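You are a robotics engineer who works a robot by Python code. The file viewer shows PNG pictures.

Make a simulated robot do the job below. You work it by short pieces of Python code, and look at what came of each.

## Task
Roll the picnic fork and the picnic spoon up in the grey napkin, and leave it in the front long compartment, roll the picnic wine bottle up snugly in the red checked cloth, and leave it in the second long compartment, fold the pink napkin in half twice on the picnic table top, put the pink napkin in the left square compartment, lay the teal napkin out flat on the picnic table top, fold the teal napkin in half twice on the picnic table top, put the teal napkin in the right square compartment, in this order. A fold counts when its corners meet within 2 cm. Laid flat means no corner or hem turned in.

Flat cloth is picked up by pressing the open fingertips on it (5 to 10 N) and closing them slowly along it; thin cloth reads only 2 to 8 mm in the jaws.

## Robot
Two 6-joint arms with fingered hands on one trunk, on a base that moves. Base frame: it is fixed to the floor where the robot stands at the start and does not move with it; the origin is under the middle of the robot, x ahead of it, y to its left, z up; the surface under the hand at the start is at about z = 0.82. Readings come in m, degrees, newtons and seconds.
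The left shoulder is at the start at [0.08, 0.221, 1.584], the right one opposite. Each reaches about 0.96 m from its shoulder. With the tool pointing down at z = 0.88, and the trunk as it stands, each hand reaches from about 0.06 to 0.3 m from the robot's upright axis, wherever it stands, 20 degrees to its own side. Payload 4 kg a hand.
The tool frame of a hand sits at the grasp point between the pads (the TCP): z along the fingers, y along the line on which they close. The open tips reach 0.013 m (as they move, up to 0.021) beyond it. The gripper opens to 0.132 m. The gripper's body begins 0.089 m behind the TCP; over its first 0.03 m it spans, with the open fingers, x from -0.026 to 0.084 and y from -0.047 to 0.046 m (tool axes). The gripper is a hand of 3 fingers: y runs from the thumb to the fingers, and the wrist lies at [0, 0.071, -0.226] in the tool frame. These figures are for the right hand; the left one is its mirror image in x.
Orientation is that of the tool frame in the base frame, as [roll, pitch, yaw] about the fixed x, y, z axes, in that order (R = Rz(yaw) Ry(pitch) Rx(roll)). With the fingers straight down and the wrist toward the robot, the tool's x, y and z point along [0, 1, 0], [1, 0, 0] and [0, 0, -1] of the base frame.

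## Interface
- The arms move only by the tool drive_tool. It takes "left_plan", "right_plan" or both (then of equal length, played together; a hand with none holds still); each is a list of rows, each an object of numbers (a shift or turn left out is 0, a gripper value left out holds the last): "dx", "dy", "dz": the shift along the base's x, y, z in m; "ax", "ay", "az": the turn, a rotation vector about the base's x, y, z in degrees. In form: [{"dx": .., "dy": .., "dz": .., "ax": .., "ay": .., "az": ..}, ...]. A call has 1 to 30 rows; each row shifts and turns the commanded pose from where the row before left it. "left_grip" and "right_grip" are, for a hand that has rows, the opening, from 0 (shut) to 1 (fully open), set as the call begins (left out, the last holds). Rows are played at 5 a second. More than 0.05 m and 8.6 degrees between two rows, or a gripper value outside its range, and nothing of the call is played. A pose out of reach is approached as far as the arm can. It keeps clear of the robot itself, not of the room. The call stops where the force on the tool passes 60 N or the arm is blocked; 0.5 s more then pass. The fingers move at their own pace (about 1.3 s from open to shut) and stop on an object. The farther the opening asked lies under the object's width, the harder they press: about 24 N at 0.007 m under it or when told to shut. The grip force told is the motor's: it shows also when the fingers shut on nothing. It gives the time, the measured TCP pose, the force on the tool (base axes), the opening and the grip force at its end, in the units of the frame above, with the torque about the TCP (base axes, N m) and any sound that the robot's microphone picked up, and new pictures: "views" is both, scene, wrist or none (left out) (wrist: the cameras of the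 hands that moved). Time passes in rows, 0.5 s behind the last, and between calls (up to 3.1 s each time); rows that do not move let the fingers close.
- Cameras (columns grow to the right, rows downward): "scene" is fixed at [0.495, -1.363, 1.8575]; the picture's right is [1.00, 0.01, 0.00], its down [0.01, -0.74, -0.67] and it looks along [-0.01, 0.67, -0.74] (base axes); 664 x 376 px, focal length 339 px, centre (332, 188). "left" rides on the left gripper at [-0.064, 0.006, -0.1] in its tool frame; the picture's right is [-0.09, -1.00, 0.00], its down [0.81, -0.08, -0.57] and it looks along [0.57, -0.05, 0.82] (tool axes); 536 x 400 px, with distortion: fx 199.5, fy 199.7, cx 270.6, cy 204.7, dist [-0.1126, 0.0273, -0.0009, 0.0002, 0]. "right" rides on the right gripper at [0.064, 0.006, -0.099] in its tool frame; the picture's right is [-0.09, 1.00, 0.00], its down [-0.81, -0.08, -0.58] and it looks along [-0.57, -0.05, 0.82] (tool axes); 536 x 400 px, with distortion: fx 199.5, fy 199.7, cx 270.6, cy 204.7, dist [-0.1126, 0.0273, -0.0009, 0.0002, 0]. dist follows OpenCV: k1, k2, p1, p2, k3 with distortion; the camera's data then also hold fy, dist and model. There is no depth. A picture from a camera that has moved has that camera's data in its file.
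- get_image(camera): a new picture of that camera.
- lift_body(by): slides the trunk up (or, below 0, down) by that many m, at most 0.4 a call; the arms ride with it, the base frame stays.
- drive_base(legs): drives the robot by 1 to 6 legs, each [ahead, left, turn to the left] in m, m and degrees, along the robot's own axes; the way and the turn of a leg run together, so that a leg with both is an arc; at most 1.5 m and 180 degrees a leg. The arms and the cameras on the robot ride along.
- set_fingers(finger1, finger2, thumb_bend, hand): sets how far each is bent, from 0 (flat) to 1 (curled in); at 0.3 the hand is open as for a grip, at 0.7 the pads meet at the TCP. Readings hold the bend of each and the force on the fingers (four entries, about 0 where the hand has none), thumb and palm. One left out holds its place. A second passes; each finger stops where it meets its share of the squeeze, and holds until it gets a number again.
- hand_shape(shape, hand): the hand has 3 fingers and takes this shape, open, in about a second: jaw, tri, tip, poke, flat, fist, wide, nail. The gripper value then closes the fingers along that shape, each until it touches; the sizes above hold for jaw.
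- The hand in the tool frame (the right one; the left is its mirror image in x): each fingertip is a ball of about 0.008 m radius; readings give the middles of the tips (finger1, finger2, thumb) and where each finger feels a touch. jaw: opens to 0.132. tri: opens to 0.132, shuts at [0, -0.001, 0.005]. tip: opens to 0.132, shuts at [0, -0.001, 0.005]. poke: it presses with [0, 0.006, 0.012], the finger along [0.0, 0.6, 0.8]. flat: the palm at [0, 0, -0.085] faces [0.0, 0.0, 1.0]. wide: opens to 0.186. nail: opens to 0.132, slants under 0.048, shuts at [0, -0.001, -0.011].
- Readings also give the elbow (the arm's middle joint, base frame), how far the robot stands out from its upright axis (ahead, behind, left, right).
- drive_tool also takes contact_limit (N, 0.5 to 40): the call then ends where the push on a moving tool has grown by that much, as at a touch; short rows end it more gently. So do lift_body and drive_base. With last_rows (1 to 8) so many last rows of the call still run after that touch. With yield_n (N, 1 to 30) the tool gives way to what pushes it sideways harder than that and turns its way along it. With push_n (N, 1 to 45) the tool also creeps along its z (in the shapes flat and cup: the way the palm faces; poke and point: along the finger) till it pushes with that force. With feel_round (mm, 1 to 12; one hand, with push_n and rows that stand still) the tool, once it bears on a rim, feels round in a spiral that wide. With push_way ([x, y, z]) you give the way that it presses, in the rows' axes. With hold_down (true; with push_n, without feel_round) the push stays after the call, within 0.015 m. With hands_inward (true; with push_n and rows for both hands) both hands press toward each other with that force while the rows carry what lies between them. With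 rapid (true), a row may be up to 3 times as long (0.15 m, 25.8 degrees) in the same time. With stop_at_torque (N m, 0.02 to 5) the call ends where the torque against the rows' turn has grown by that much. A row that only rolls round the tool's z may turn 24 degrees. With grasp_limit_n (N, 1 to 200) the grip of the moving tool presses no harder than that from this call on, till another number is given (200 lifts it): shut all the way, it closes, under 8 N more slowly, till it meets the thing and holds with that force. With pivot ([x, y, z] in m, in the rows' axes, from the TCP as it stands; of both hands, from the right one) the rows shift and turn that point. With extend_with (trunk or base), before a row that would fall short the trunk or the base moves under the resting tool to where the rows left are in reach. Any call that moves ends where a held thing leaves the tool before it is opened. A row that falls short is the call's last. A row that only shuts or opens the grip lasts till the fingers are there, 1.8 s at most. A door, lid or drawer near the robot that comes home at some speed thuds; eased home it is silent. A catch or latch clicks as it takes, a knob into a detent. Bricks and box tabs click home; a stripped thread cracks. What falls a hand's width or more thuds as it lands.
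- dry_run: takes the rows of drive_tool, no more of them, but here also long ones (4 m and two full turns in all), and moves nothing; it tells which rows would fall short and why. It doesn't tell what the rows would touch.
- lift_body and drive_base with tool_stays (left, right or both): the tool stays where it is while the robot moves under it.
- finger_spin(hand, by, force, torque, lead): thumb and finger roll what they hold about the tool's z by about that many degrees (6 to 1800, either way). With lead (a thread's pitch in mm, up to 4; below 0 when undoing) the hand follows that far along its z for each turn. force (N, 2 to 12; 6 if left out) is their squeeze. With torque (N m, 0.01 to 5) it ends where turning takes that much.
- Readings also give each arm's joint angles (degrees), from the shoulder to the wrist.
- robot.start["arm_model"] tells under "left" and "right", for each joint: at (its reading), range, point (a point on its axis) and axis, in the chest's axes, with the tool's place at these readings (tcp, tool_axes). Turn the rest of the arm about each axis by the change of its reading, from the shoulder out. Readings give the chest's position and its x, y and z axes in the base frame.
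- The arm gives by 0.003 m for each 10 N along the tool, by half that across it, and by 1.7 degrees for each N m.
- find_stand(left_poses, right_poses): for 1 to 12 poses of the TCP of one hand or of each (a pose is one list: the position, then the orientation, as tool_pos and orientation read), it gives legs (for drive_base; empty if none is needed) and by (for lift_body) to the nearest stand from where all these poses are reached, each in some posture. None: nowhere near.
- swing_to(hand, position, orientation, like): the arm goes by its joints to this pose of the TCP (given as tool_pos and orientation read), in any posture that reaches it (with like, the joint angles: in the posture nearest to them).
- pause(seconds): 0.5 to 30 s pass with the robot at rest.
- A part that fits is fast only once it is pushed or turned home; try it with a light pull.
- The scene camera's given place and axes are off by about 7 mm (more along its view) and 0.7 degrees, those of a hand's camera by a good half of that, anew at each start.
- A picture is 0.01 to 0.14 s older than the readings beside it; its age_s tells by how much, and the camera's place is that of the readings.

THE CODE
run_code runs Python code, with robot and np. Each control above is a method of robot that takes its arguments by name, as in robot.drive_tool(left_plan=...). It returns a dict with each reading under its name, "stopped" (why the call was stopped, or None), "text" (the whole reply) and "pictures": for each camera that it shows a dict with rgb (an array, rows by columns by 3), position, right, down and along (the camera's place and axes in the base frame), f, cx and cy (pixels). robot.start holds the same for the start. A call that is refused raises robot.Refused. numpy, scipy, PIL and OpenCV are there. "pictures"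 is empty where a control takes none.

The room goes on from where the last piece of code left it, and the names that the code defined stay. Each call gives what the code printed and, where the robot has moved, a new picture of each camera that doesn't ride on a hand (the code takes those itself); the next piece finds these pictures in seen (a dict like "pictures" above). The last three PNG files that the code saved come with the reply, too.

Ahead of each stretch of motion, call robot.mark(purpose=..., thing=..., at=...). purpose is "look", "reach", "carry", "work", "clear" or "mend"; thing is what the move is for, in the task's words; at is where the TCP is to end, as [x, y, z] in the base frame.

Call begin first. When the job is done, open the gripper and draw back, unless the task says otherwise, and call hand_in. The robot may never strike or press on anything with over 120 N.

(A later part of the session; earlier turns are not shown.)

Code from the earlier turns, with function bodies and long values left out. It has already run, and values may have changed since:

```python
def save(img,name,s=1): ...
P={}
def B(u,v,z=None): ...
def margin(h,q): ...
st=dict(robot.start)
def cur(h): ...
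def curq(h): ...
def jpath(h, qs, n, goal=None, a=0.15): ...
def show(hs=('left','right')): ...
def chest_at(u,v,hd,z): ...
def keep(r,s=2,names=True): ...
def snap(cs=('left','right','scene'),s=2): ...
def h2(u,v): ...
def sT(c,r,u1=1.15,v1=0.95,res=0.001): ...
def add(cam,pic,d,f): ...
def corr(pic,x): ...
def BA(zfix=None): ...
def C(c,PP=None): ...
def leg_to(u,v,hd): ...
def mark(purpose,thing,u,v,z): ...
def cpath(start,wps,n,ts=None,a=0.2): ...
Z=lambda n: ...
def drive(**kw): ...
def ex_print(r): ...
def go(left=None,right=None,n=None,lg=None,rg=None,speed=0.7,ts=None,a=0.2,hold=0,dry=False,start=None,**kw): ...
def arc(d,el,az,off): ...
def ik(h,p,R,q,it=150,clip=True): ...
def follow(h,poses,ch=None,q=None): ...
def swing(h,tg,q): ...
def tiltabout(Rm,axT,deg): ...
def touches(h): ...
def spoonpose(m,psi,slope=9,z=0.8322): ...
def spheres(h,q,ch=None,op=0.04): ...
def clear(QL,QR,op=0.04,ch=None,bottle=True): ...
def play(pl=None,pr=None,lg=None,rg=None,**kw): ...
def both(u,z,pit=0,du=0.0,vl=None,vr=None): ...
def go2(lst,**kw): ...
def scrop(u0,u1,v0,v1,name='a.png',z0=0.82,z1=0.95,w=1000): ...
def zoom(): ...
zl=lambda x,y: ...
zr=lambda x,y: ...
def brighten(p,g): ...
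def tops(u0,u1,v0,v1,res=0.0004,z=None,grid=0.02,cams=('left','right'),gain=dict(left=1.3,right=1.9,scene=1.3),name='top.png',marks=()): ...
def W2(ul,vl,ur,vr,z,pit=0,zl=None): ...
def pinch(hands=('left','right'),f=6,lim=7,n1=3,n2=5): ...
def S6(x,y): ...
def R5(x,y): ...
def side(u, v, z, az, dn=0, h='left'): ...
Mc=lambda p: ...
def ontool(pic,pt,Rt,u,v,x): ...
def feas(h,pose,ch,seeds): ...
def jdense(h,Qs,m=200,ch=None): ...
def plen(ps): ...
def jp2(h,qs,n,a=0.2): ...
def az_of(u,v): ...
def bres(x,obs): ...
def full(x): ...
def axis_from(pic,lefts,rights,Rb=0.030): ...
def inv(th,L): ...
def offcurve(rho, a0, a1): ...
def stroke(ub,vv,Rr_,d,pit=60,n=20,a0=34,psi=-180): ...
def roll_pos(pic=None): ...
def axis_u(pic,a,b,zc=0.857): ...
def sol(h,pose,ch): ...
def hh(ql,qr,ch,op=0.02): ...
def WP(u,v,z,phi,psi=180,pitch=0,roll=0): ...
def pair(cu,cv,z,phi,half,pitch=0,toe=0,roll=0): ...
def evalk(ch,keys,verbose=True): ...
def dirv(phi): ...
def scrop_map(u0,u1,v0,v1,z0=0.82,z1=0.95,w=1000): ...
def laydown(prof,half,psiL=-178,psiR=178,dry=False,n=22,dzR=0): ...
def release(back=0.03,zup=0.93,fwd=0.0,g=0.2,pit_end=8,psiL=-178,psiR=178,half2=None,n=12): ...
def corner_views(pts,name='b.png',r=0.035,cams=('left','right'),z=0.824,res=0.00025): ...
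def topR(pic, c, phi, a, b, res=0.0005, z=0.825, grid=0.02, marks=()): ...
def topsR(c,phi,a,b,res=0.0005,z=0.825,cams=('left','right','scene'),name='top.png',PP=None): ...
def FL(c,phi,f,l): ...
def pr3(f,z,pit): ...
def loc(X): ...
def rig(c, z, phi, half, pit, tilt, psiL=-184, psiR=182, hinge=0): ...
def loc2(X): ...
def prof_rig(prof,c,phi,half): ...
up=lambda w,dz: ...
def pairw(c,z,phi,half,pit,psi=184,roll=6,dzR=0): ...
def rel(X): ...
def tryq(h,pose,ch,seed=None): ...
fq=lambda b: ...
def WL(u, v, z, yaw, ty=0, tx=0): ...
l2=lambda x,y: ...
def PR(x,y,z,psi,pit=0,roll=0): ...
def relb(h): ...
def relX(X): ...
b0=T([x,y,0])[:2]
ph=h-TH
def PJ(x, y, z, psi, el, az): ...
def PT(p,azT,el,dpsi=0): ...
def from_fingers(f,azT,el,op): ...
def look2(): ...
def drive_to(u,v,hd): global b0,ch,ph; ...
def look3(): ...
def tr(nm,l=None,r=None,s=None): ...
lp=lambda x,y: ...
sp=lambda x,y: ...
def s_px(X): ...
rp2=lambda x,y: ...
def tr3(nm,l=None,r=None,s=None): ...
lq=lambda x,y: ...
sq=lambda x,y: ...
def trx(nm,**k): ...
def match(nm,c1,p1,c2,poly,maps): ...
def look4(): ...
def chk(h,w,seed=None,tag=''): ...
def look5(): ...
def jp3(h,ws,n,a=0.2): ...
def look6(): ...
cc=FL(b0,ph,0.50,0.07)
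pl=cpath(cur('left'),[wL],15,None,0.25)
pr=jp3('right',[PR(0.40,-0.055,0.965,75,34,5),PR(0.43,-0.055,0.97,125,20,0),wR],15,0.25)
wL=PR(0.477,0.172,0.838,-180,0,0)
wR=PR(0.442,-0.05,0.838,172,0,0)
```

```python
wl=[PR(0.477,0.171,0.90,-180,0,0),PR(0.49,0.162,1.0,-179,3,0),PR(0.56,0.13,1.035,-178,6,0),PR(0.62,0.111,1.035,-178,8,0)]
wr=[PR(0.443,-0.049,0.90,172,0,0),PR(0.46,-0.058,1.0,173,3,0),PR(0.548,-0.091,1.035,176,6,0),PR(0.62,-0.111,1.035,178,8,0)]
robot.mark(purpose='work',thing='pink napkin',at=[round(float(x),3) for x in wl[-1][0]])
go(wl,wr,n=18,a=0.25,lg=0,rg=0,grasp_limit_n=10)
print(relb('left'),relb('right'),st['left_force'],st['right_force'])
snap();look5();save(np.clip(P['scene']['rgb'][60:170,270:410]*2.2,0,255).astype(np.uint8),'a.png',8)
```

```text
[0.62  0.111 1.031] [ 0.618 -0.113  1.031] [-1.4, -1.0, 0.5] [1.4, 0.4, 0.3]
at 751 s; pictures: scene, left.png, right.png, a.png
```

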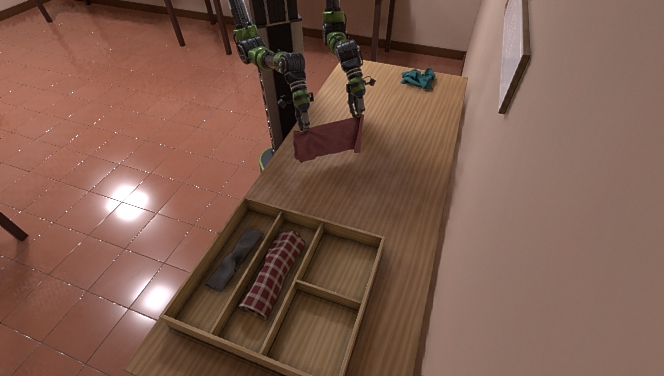

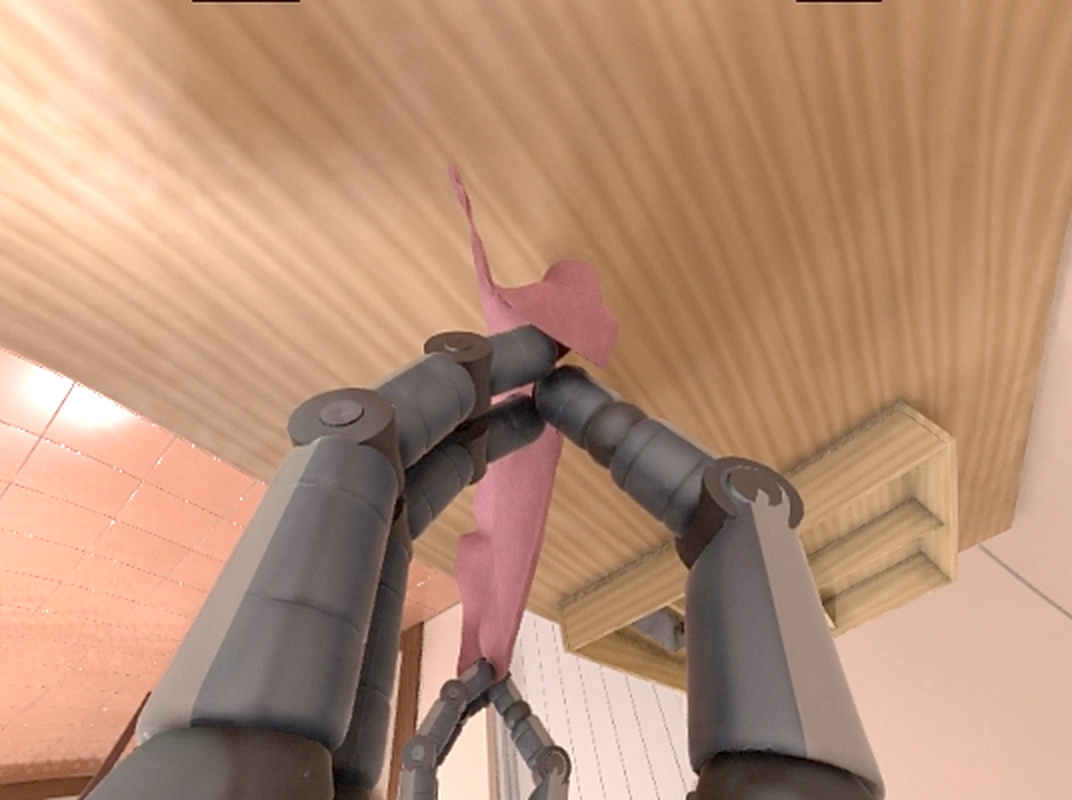

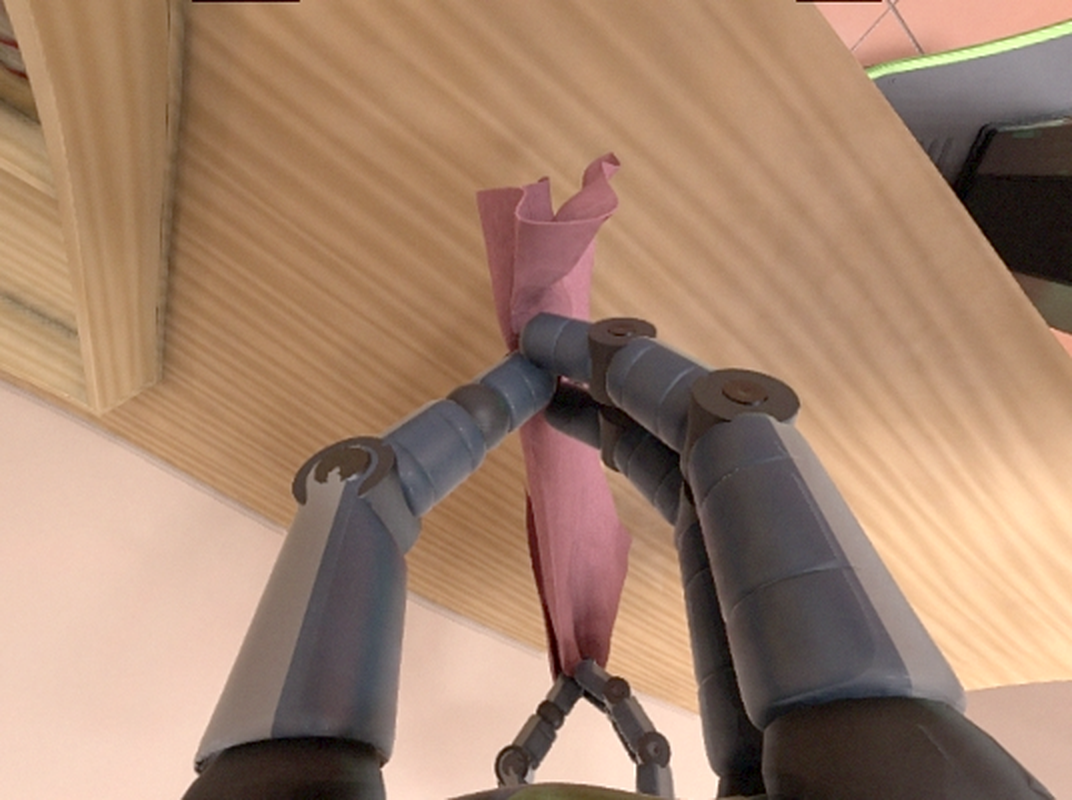

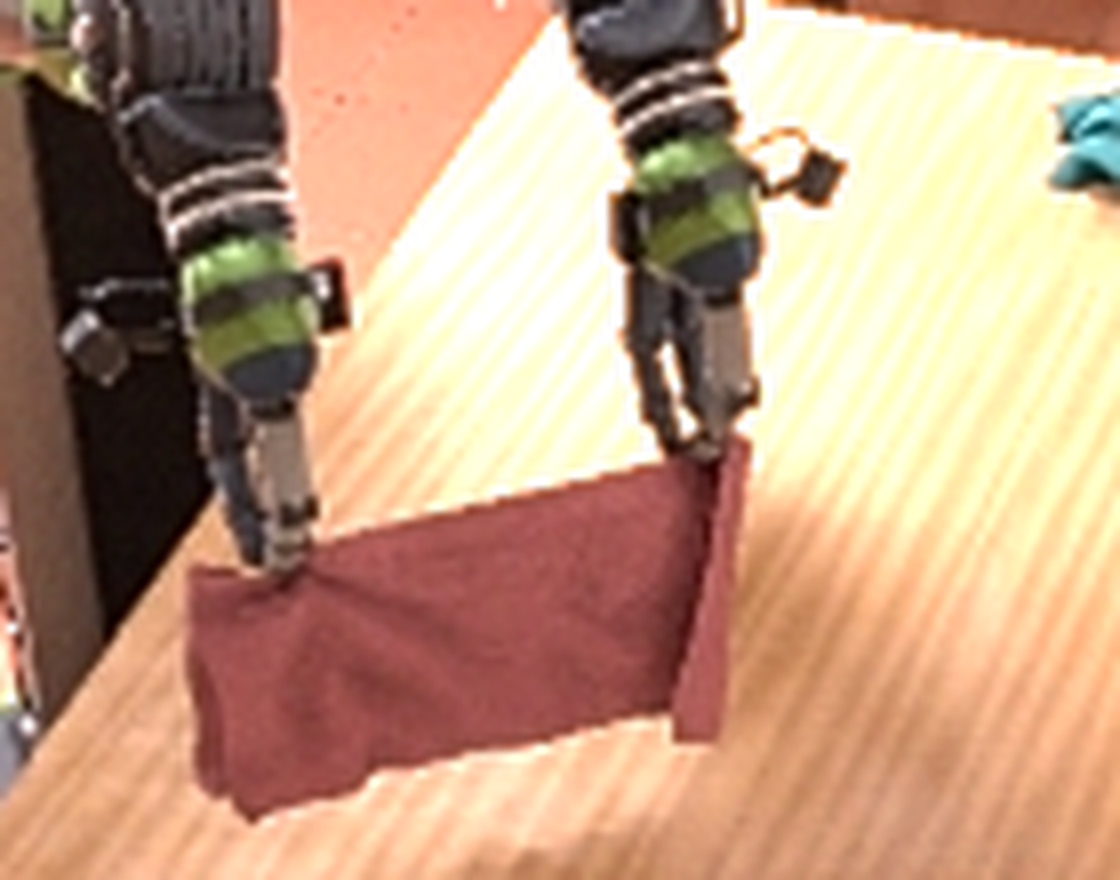

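```python
snap()
save(np.clip((P['right']['rgb'][60:180,220:330]/255.)**0.8*500,0,255).astype(np.uint8),'right.png',9)
save(np.clip((P['left']['rgb'][70:350,200:330]/255.)**0.8*420,0,255).astype(np.uint8),'left.png',5)
g=P['scene']['rgb'][108:168,286:372].astype(float);save(np.clip((g-10)*3.0,0,255).astype(np.uint8),'a.png',13)
```

```text
at 751 s; pictures: right.png, left.png, a.png
```

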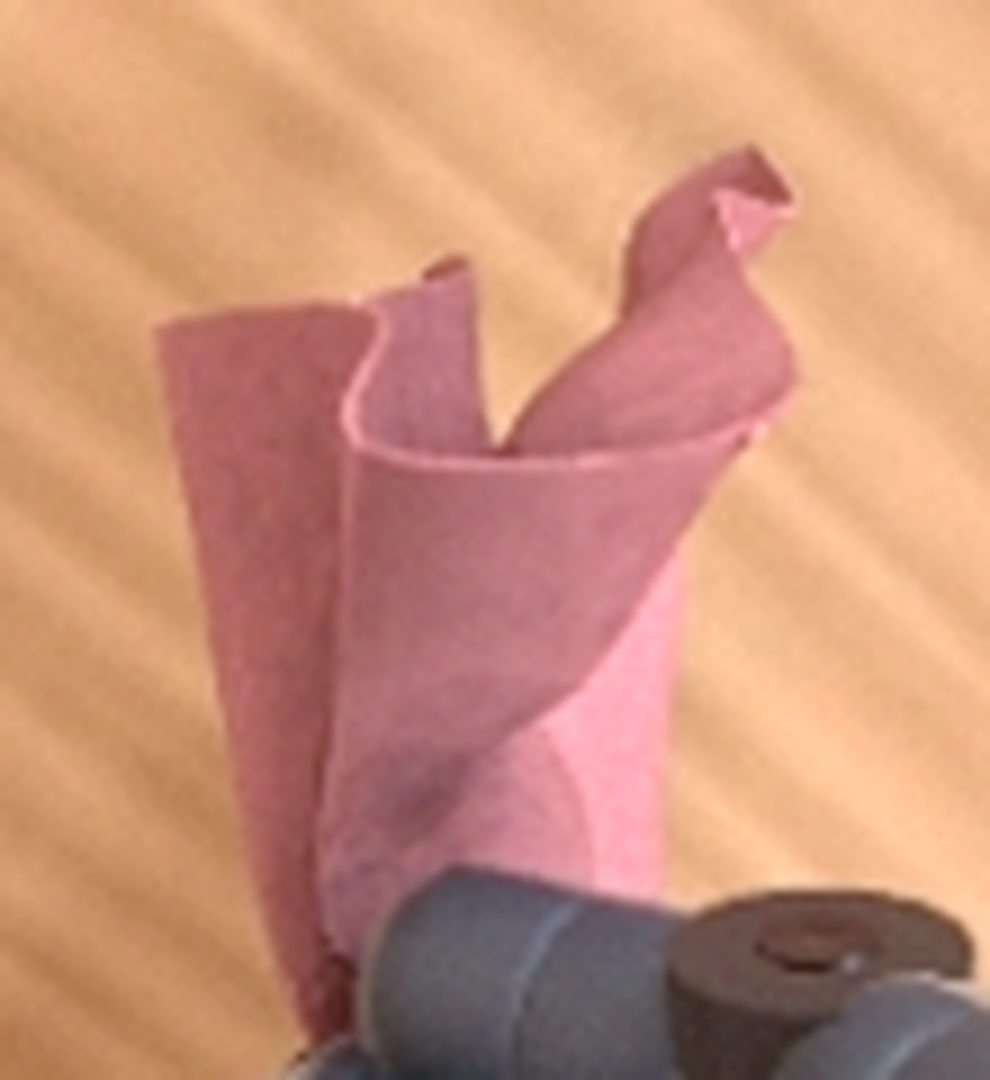

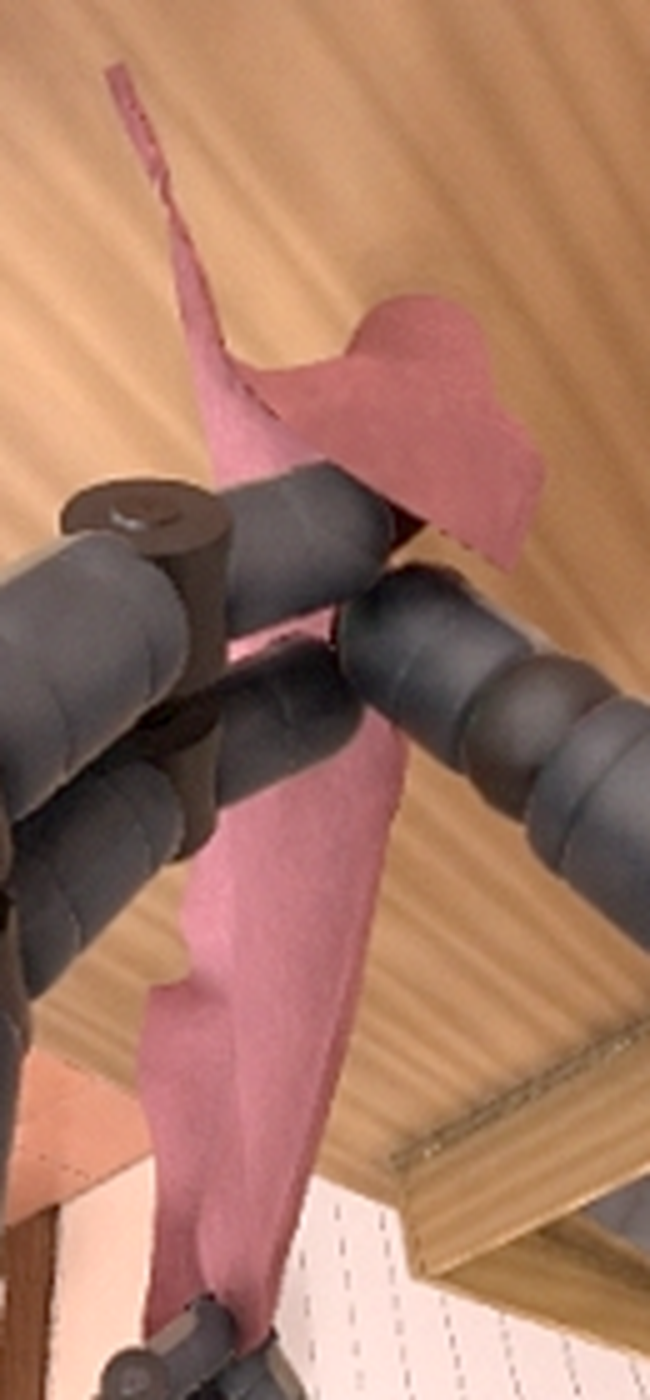

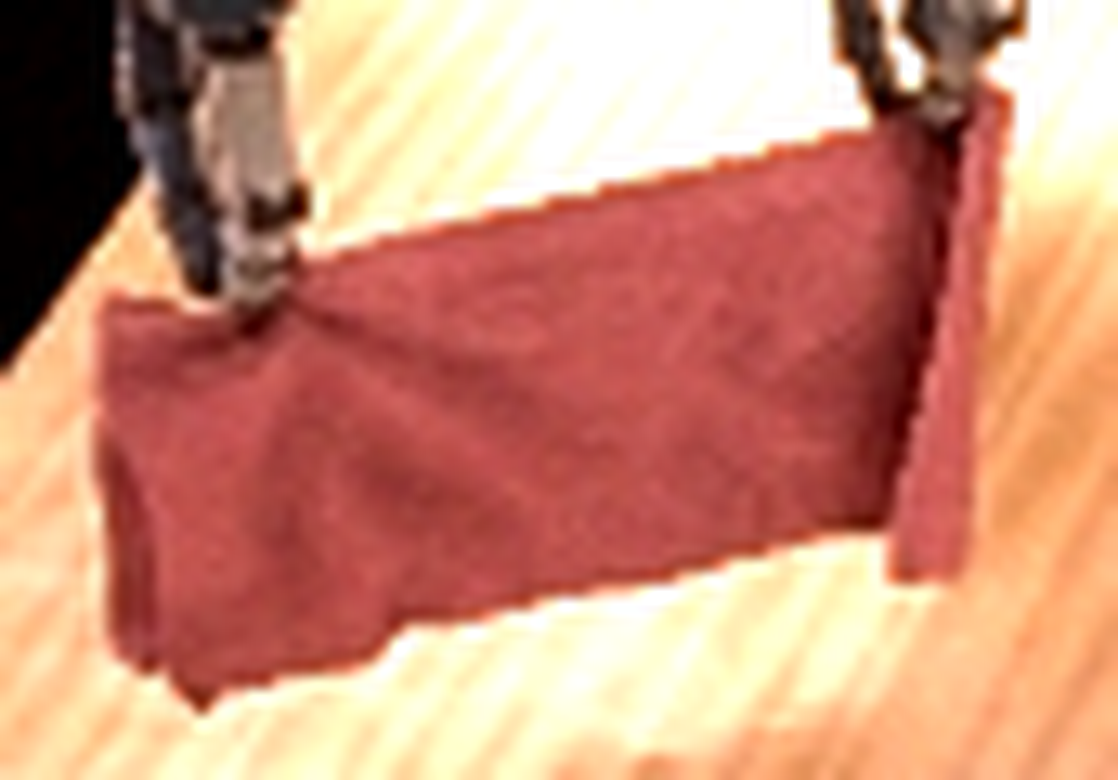

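```python
robot.mark(purpose='work',thing='pink napkin',at=[round(float(x),3) for x in B(*FL(np.array([0.16,0.36]),-45,0.63,0.111),1.02)])
drive_to(0.16,0.36,-45)
go(PR(0.63,0.111,1.022,-150,8,6),PR(0.63,-0.111,1.022,174,8,0),n=6,a=0.3,lg=0,rg=0)
print(b0,ph,relb('left'),relb('right'),st['left_force'],st['right_force'])
snap();look5();save(np.clip(P['scene']['rgb'][60:170,270:410]*2.2,0,255).astype(np.uint8),'a.png',8)
```

```text
[0.159 0.36 ] -45.199999999999996 [0.631 0.109 1.021] [ 0.631 -0.11   1.022] [-2.8, 0.0, -0.1] [2.2, 0.7, 0.3]
at 756 s; pictures: scene, left.png, right.png, a.png
```

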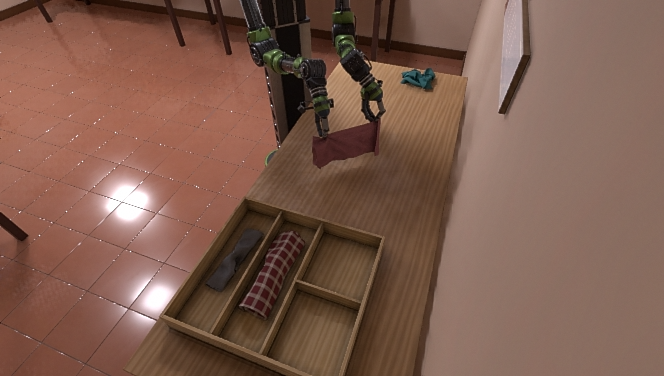

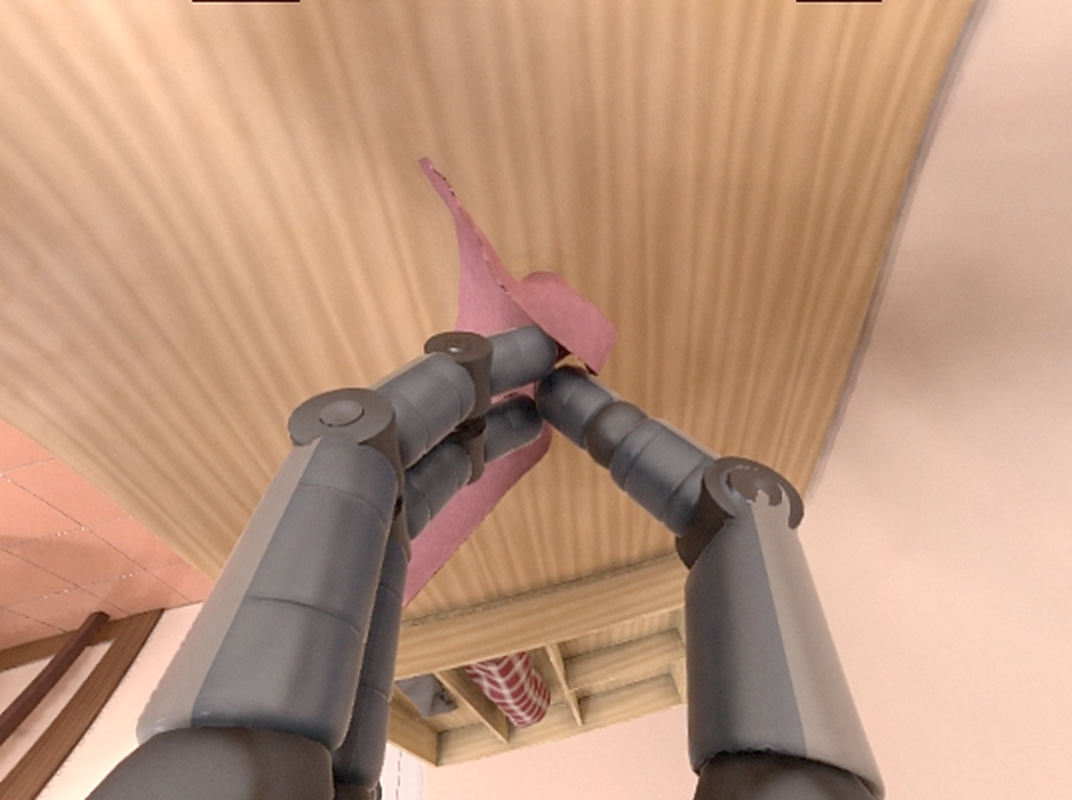

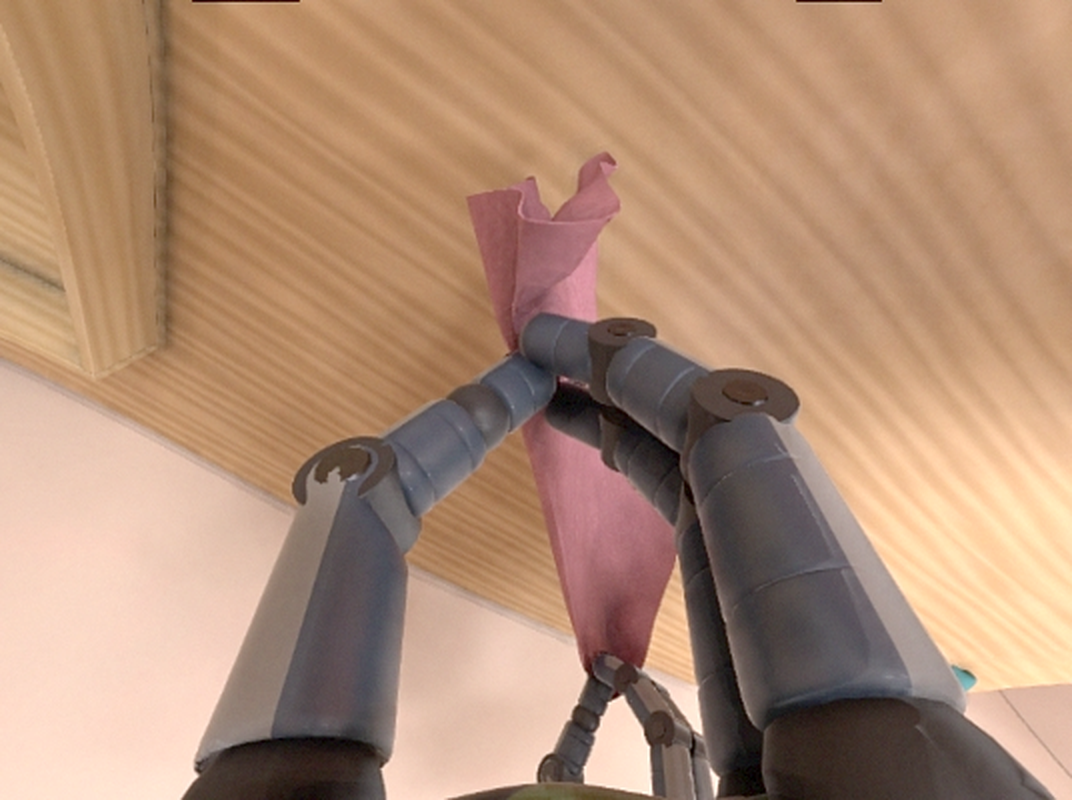

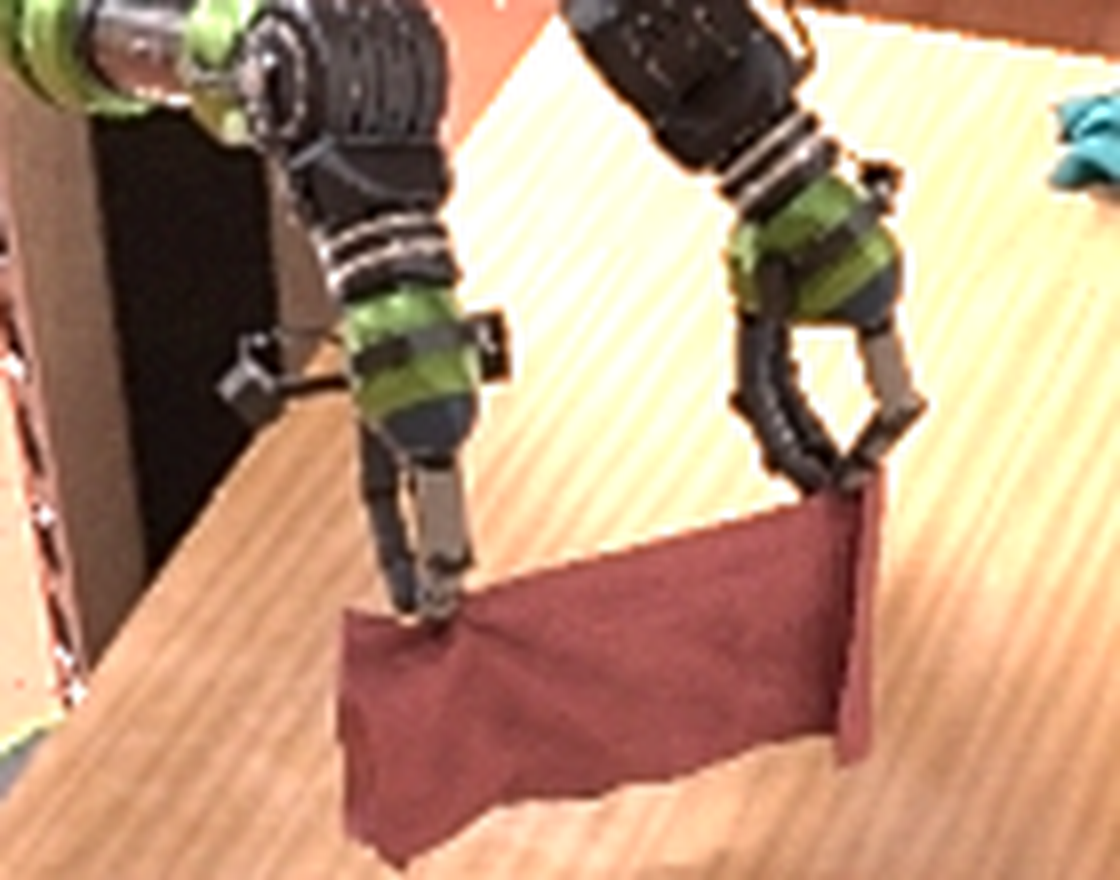

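```python
prof=[(0.622,1.008,8,-160),(0.585,0.994,10,-166),(0.555,0.977,13,-168),(0.505,0.935,18,-168),(0.458,0.89,22,-168),(0.426,0.861,24,-168),(0.413,0.851,24,-168)]
wl=[PR(x,0.110,z,ps,pit,0) for x,z,pit,ps in prof];wr=[PR(x,-0.110,z,176,pit,0) for x,z,pit,ps in prof]
ts=np.r_[0,np.cumsum([0.018,0.04,0.035,0.065,0.065,0.043,0.017])]
for h,w in(('left',wl),('right',wr)):
    Q,e=follow(h,cpath(cur(h),w,22,ts,0.15));print(h,e,min(margin(h,q) for q in Q),np.abs(np.diff(Q,axis=0)).max(),Q[-1].round())
robot.mark(purpose='work',thing='pink napkin',at=[round(float(x),3) for x in wl[-1][0]])
go(wl,wr,n=22,ts=ts,a=0.15,lg=0,rg=0)
print(relb('left'),relb('right'),st['left_force'],st['right_force'])
snap();look5();save(np.clip(P['scene']['rgb'][90:190,280:420]*2.0,0,255).astype(np.uint8),'a.png',8)
```

```text
left 7.8844677393952e-05 28.90034644509987 5.3687979545096916 [-36. -21.  94. -69. -42. -88.]
right 5.268291490303268e-05 13.429031228085421 6.0442497259568455 [-33. -22.  95. -69. -34. -95.]
[0.413 0.109 0.852] [ 0.414 -0.112  0.848] [-0.7, -1.3, -0.2] [2.7, 1.2, -0.3]
at 761 s; pictures: scene, left.png, right.png, a.png
```

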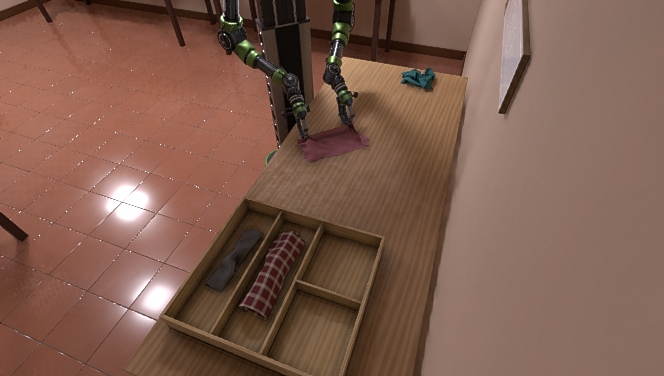

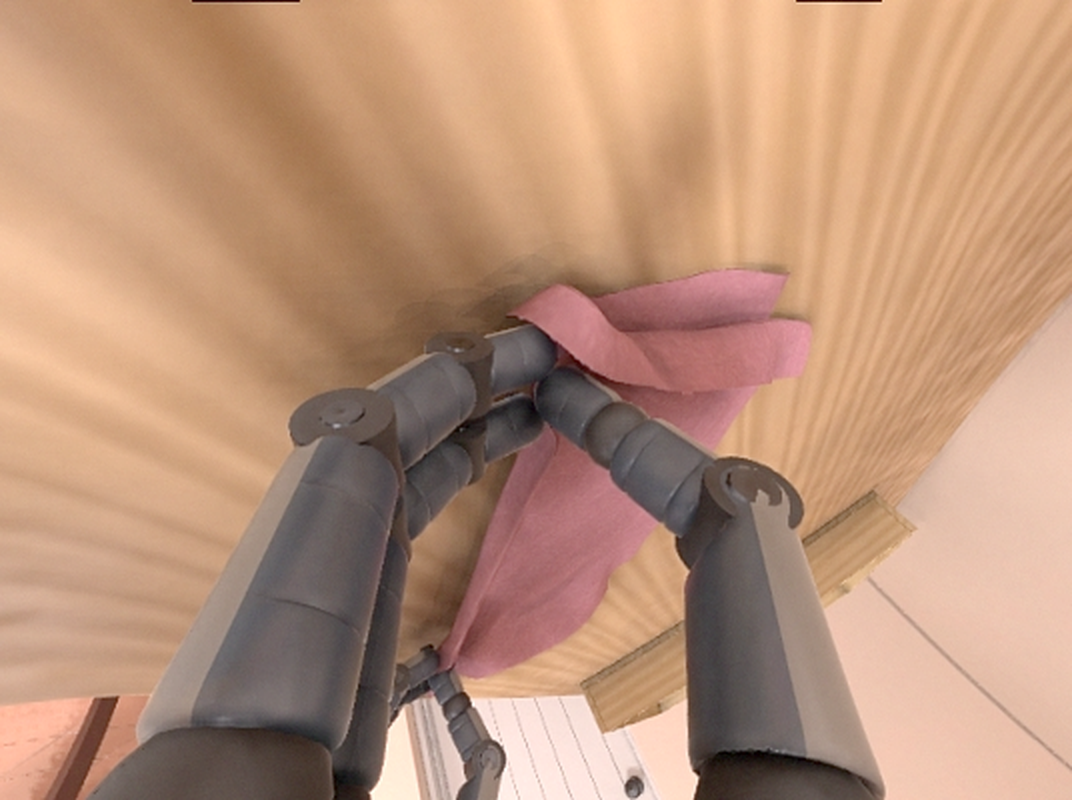

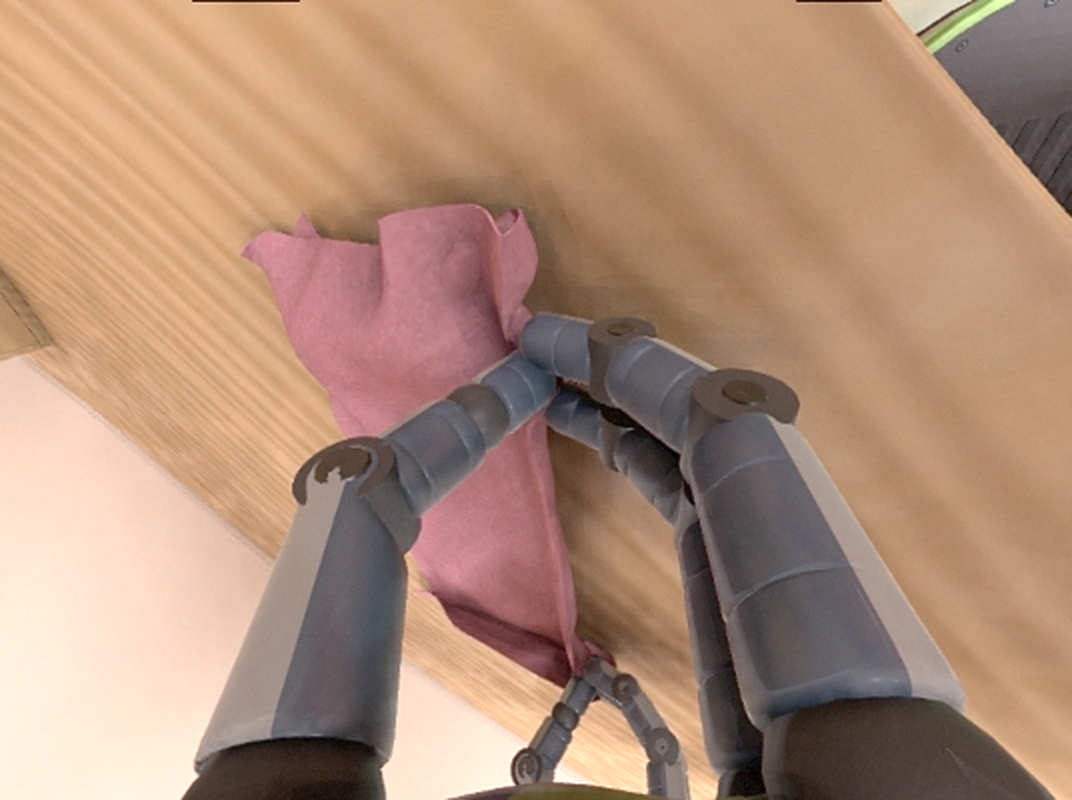

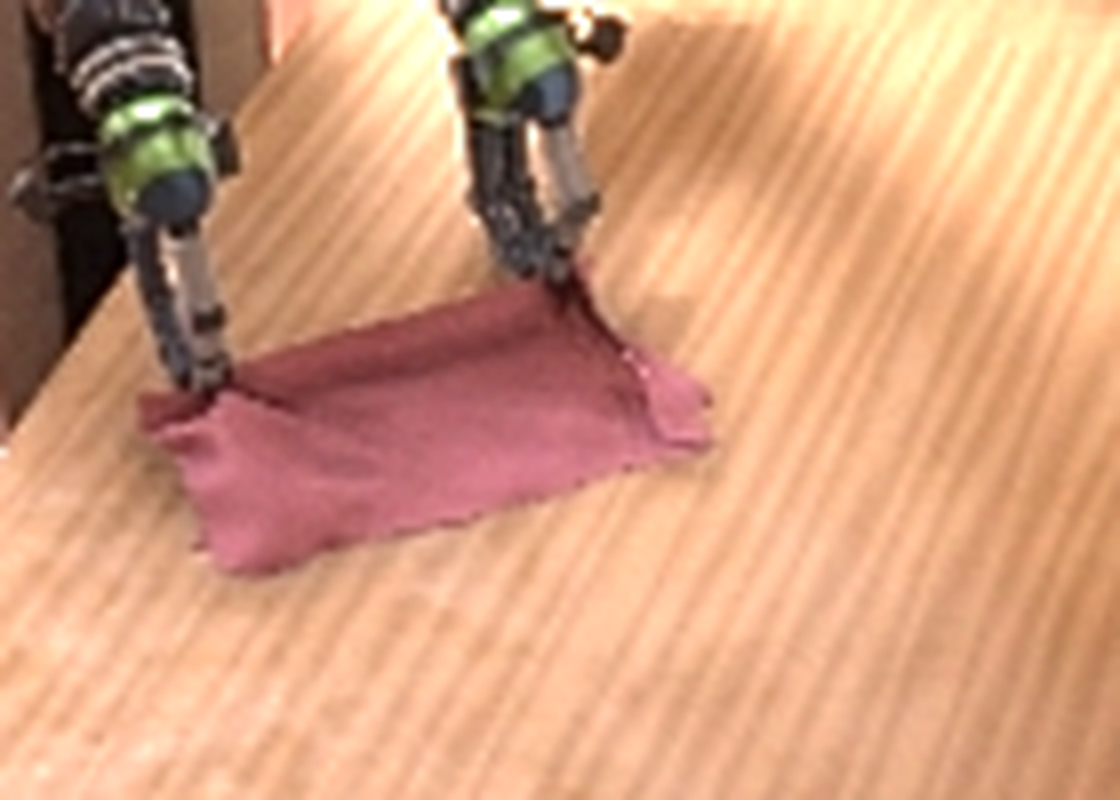

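```python
robot.mark(purpose='clear',thing='pink napkin',at=[round(float(x),3) for x in B(*FL(b0,ph,0.45,0.12),0.95)])
release(back=0.03,zup=0.95,fwd=0.045,n=14,psiL=-172,psiR=176)
snap();cc=FL(b0,ph,0.48,0.0)
topsR(cc,ph,0.14,0.22,res=0.0005,cams=('left','right'),name='top.png')
save(np.clip((P['left']['rgb']/255.)**0.7*380,0,255).astype(np.uint8),'left.png',2)
save(np.clip((P['right']['rgb']/255.)**0.7*420,0,255).astype(np.uint8),'right.png',2)
```

```text
at 765 s; pictures: scene, top.png, left.png, right.png
```

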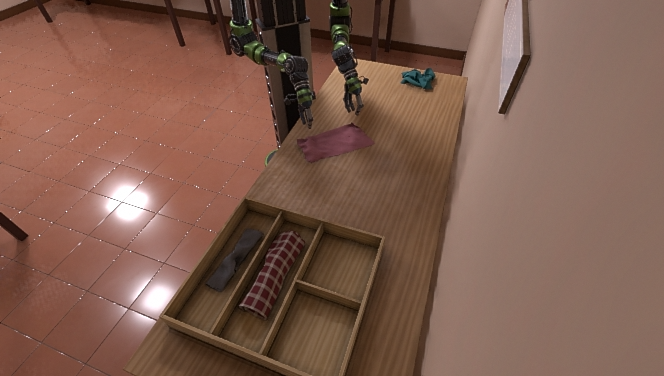

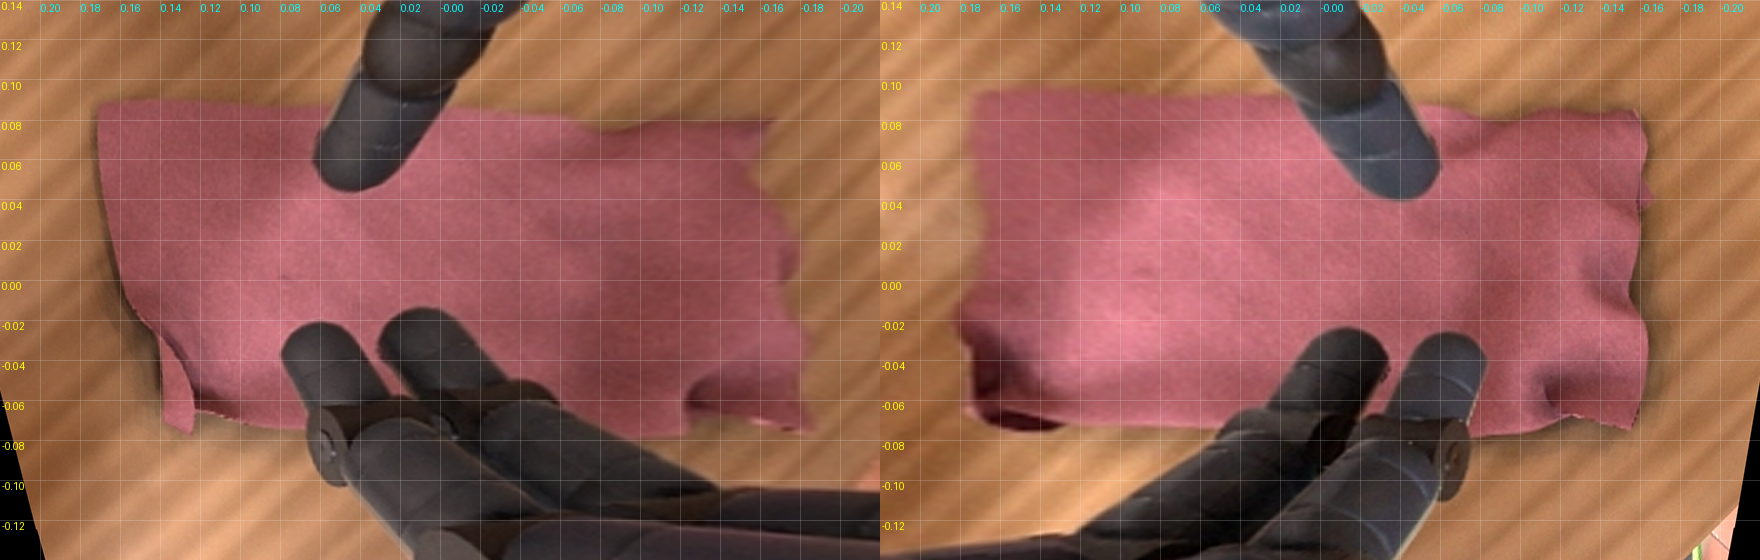

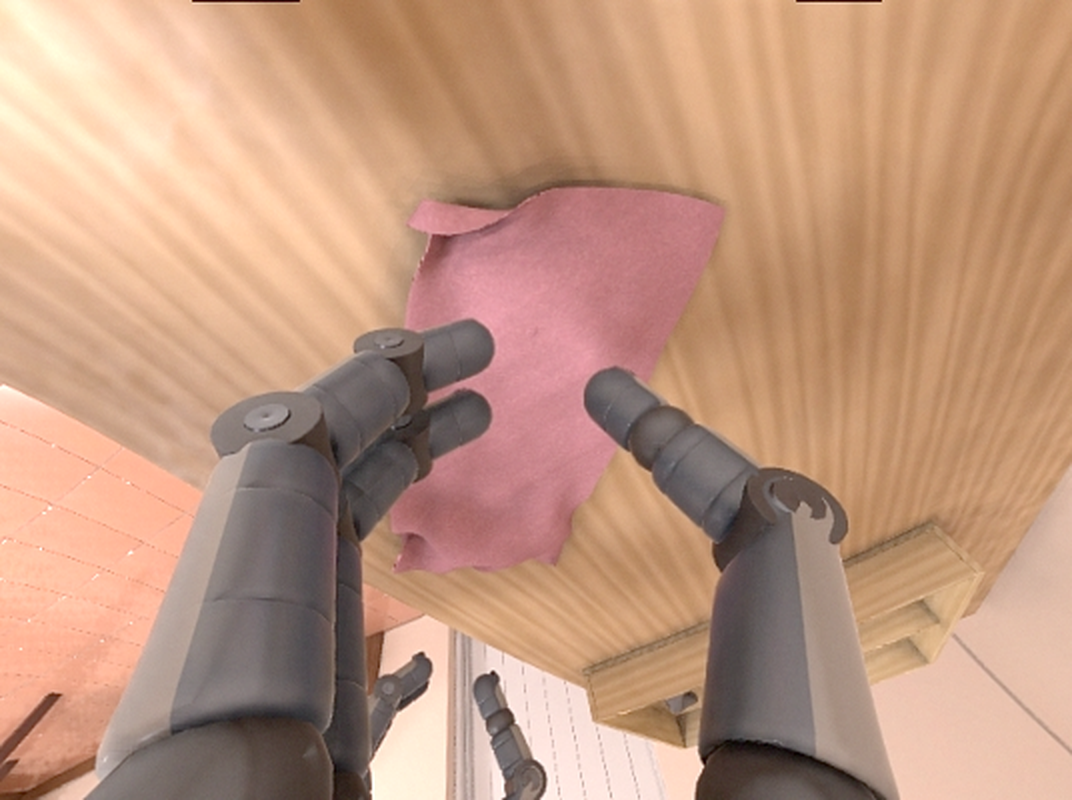

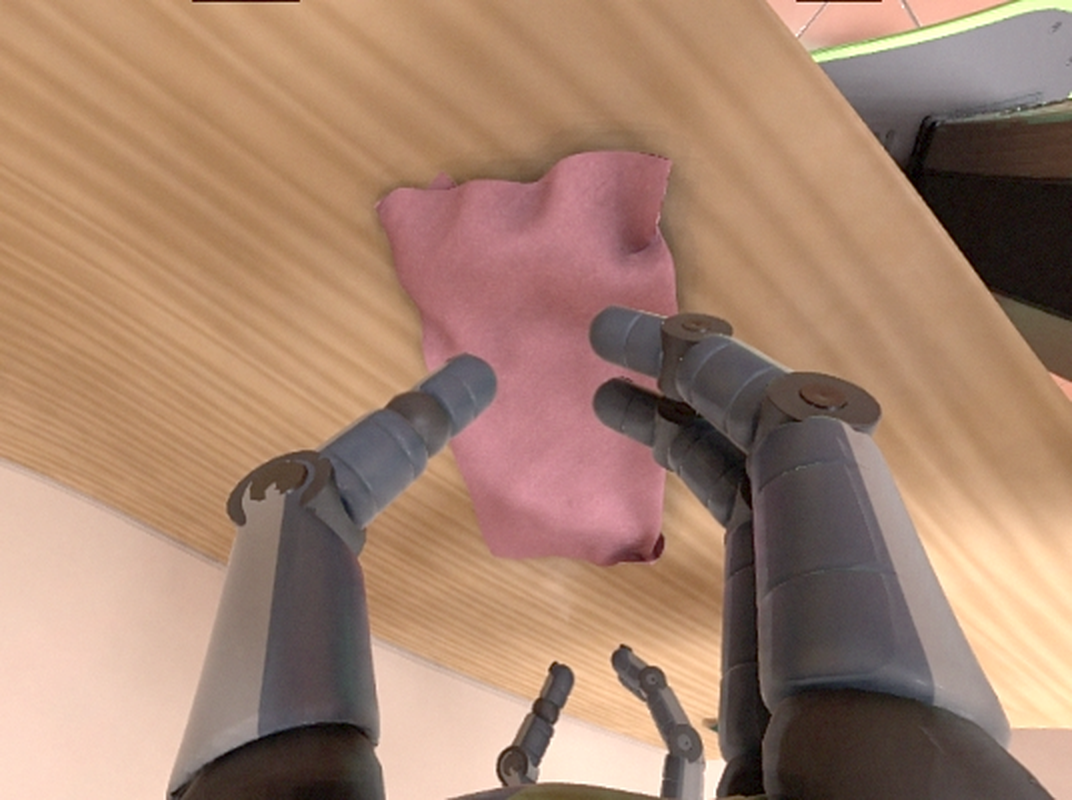

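```python
snap()
save(np.clip((P['right']['rgb'][60:200,175:350]/255.)**0.9*560,0,255).astype(np.uint8),'right.png',7)
save(np.clip((P['left']['rgb'][80:170,190:370]/255.)**0.9*450,0,255).astype(np.uint8),'left.png',7)
g=P['scene']['rgb'][115:170,290:382].astype(float);save(np.clip((g-10)*2.2,0,255).astype(np.uint8),'a.png',13)
```

```text
at 765 s; pictures: right.png, left.png, a.png
```

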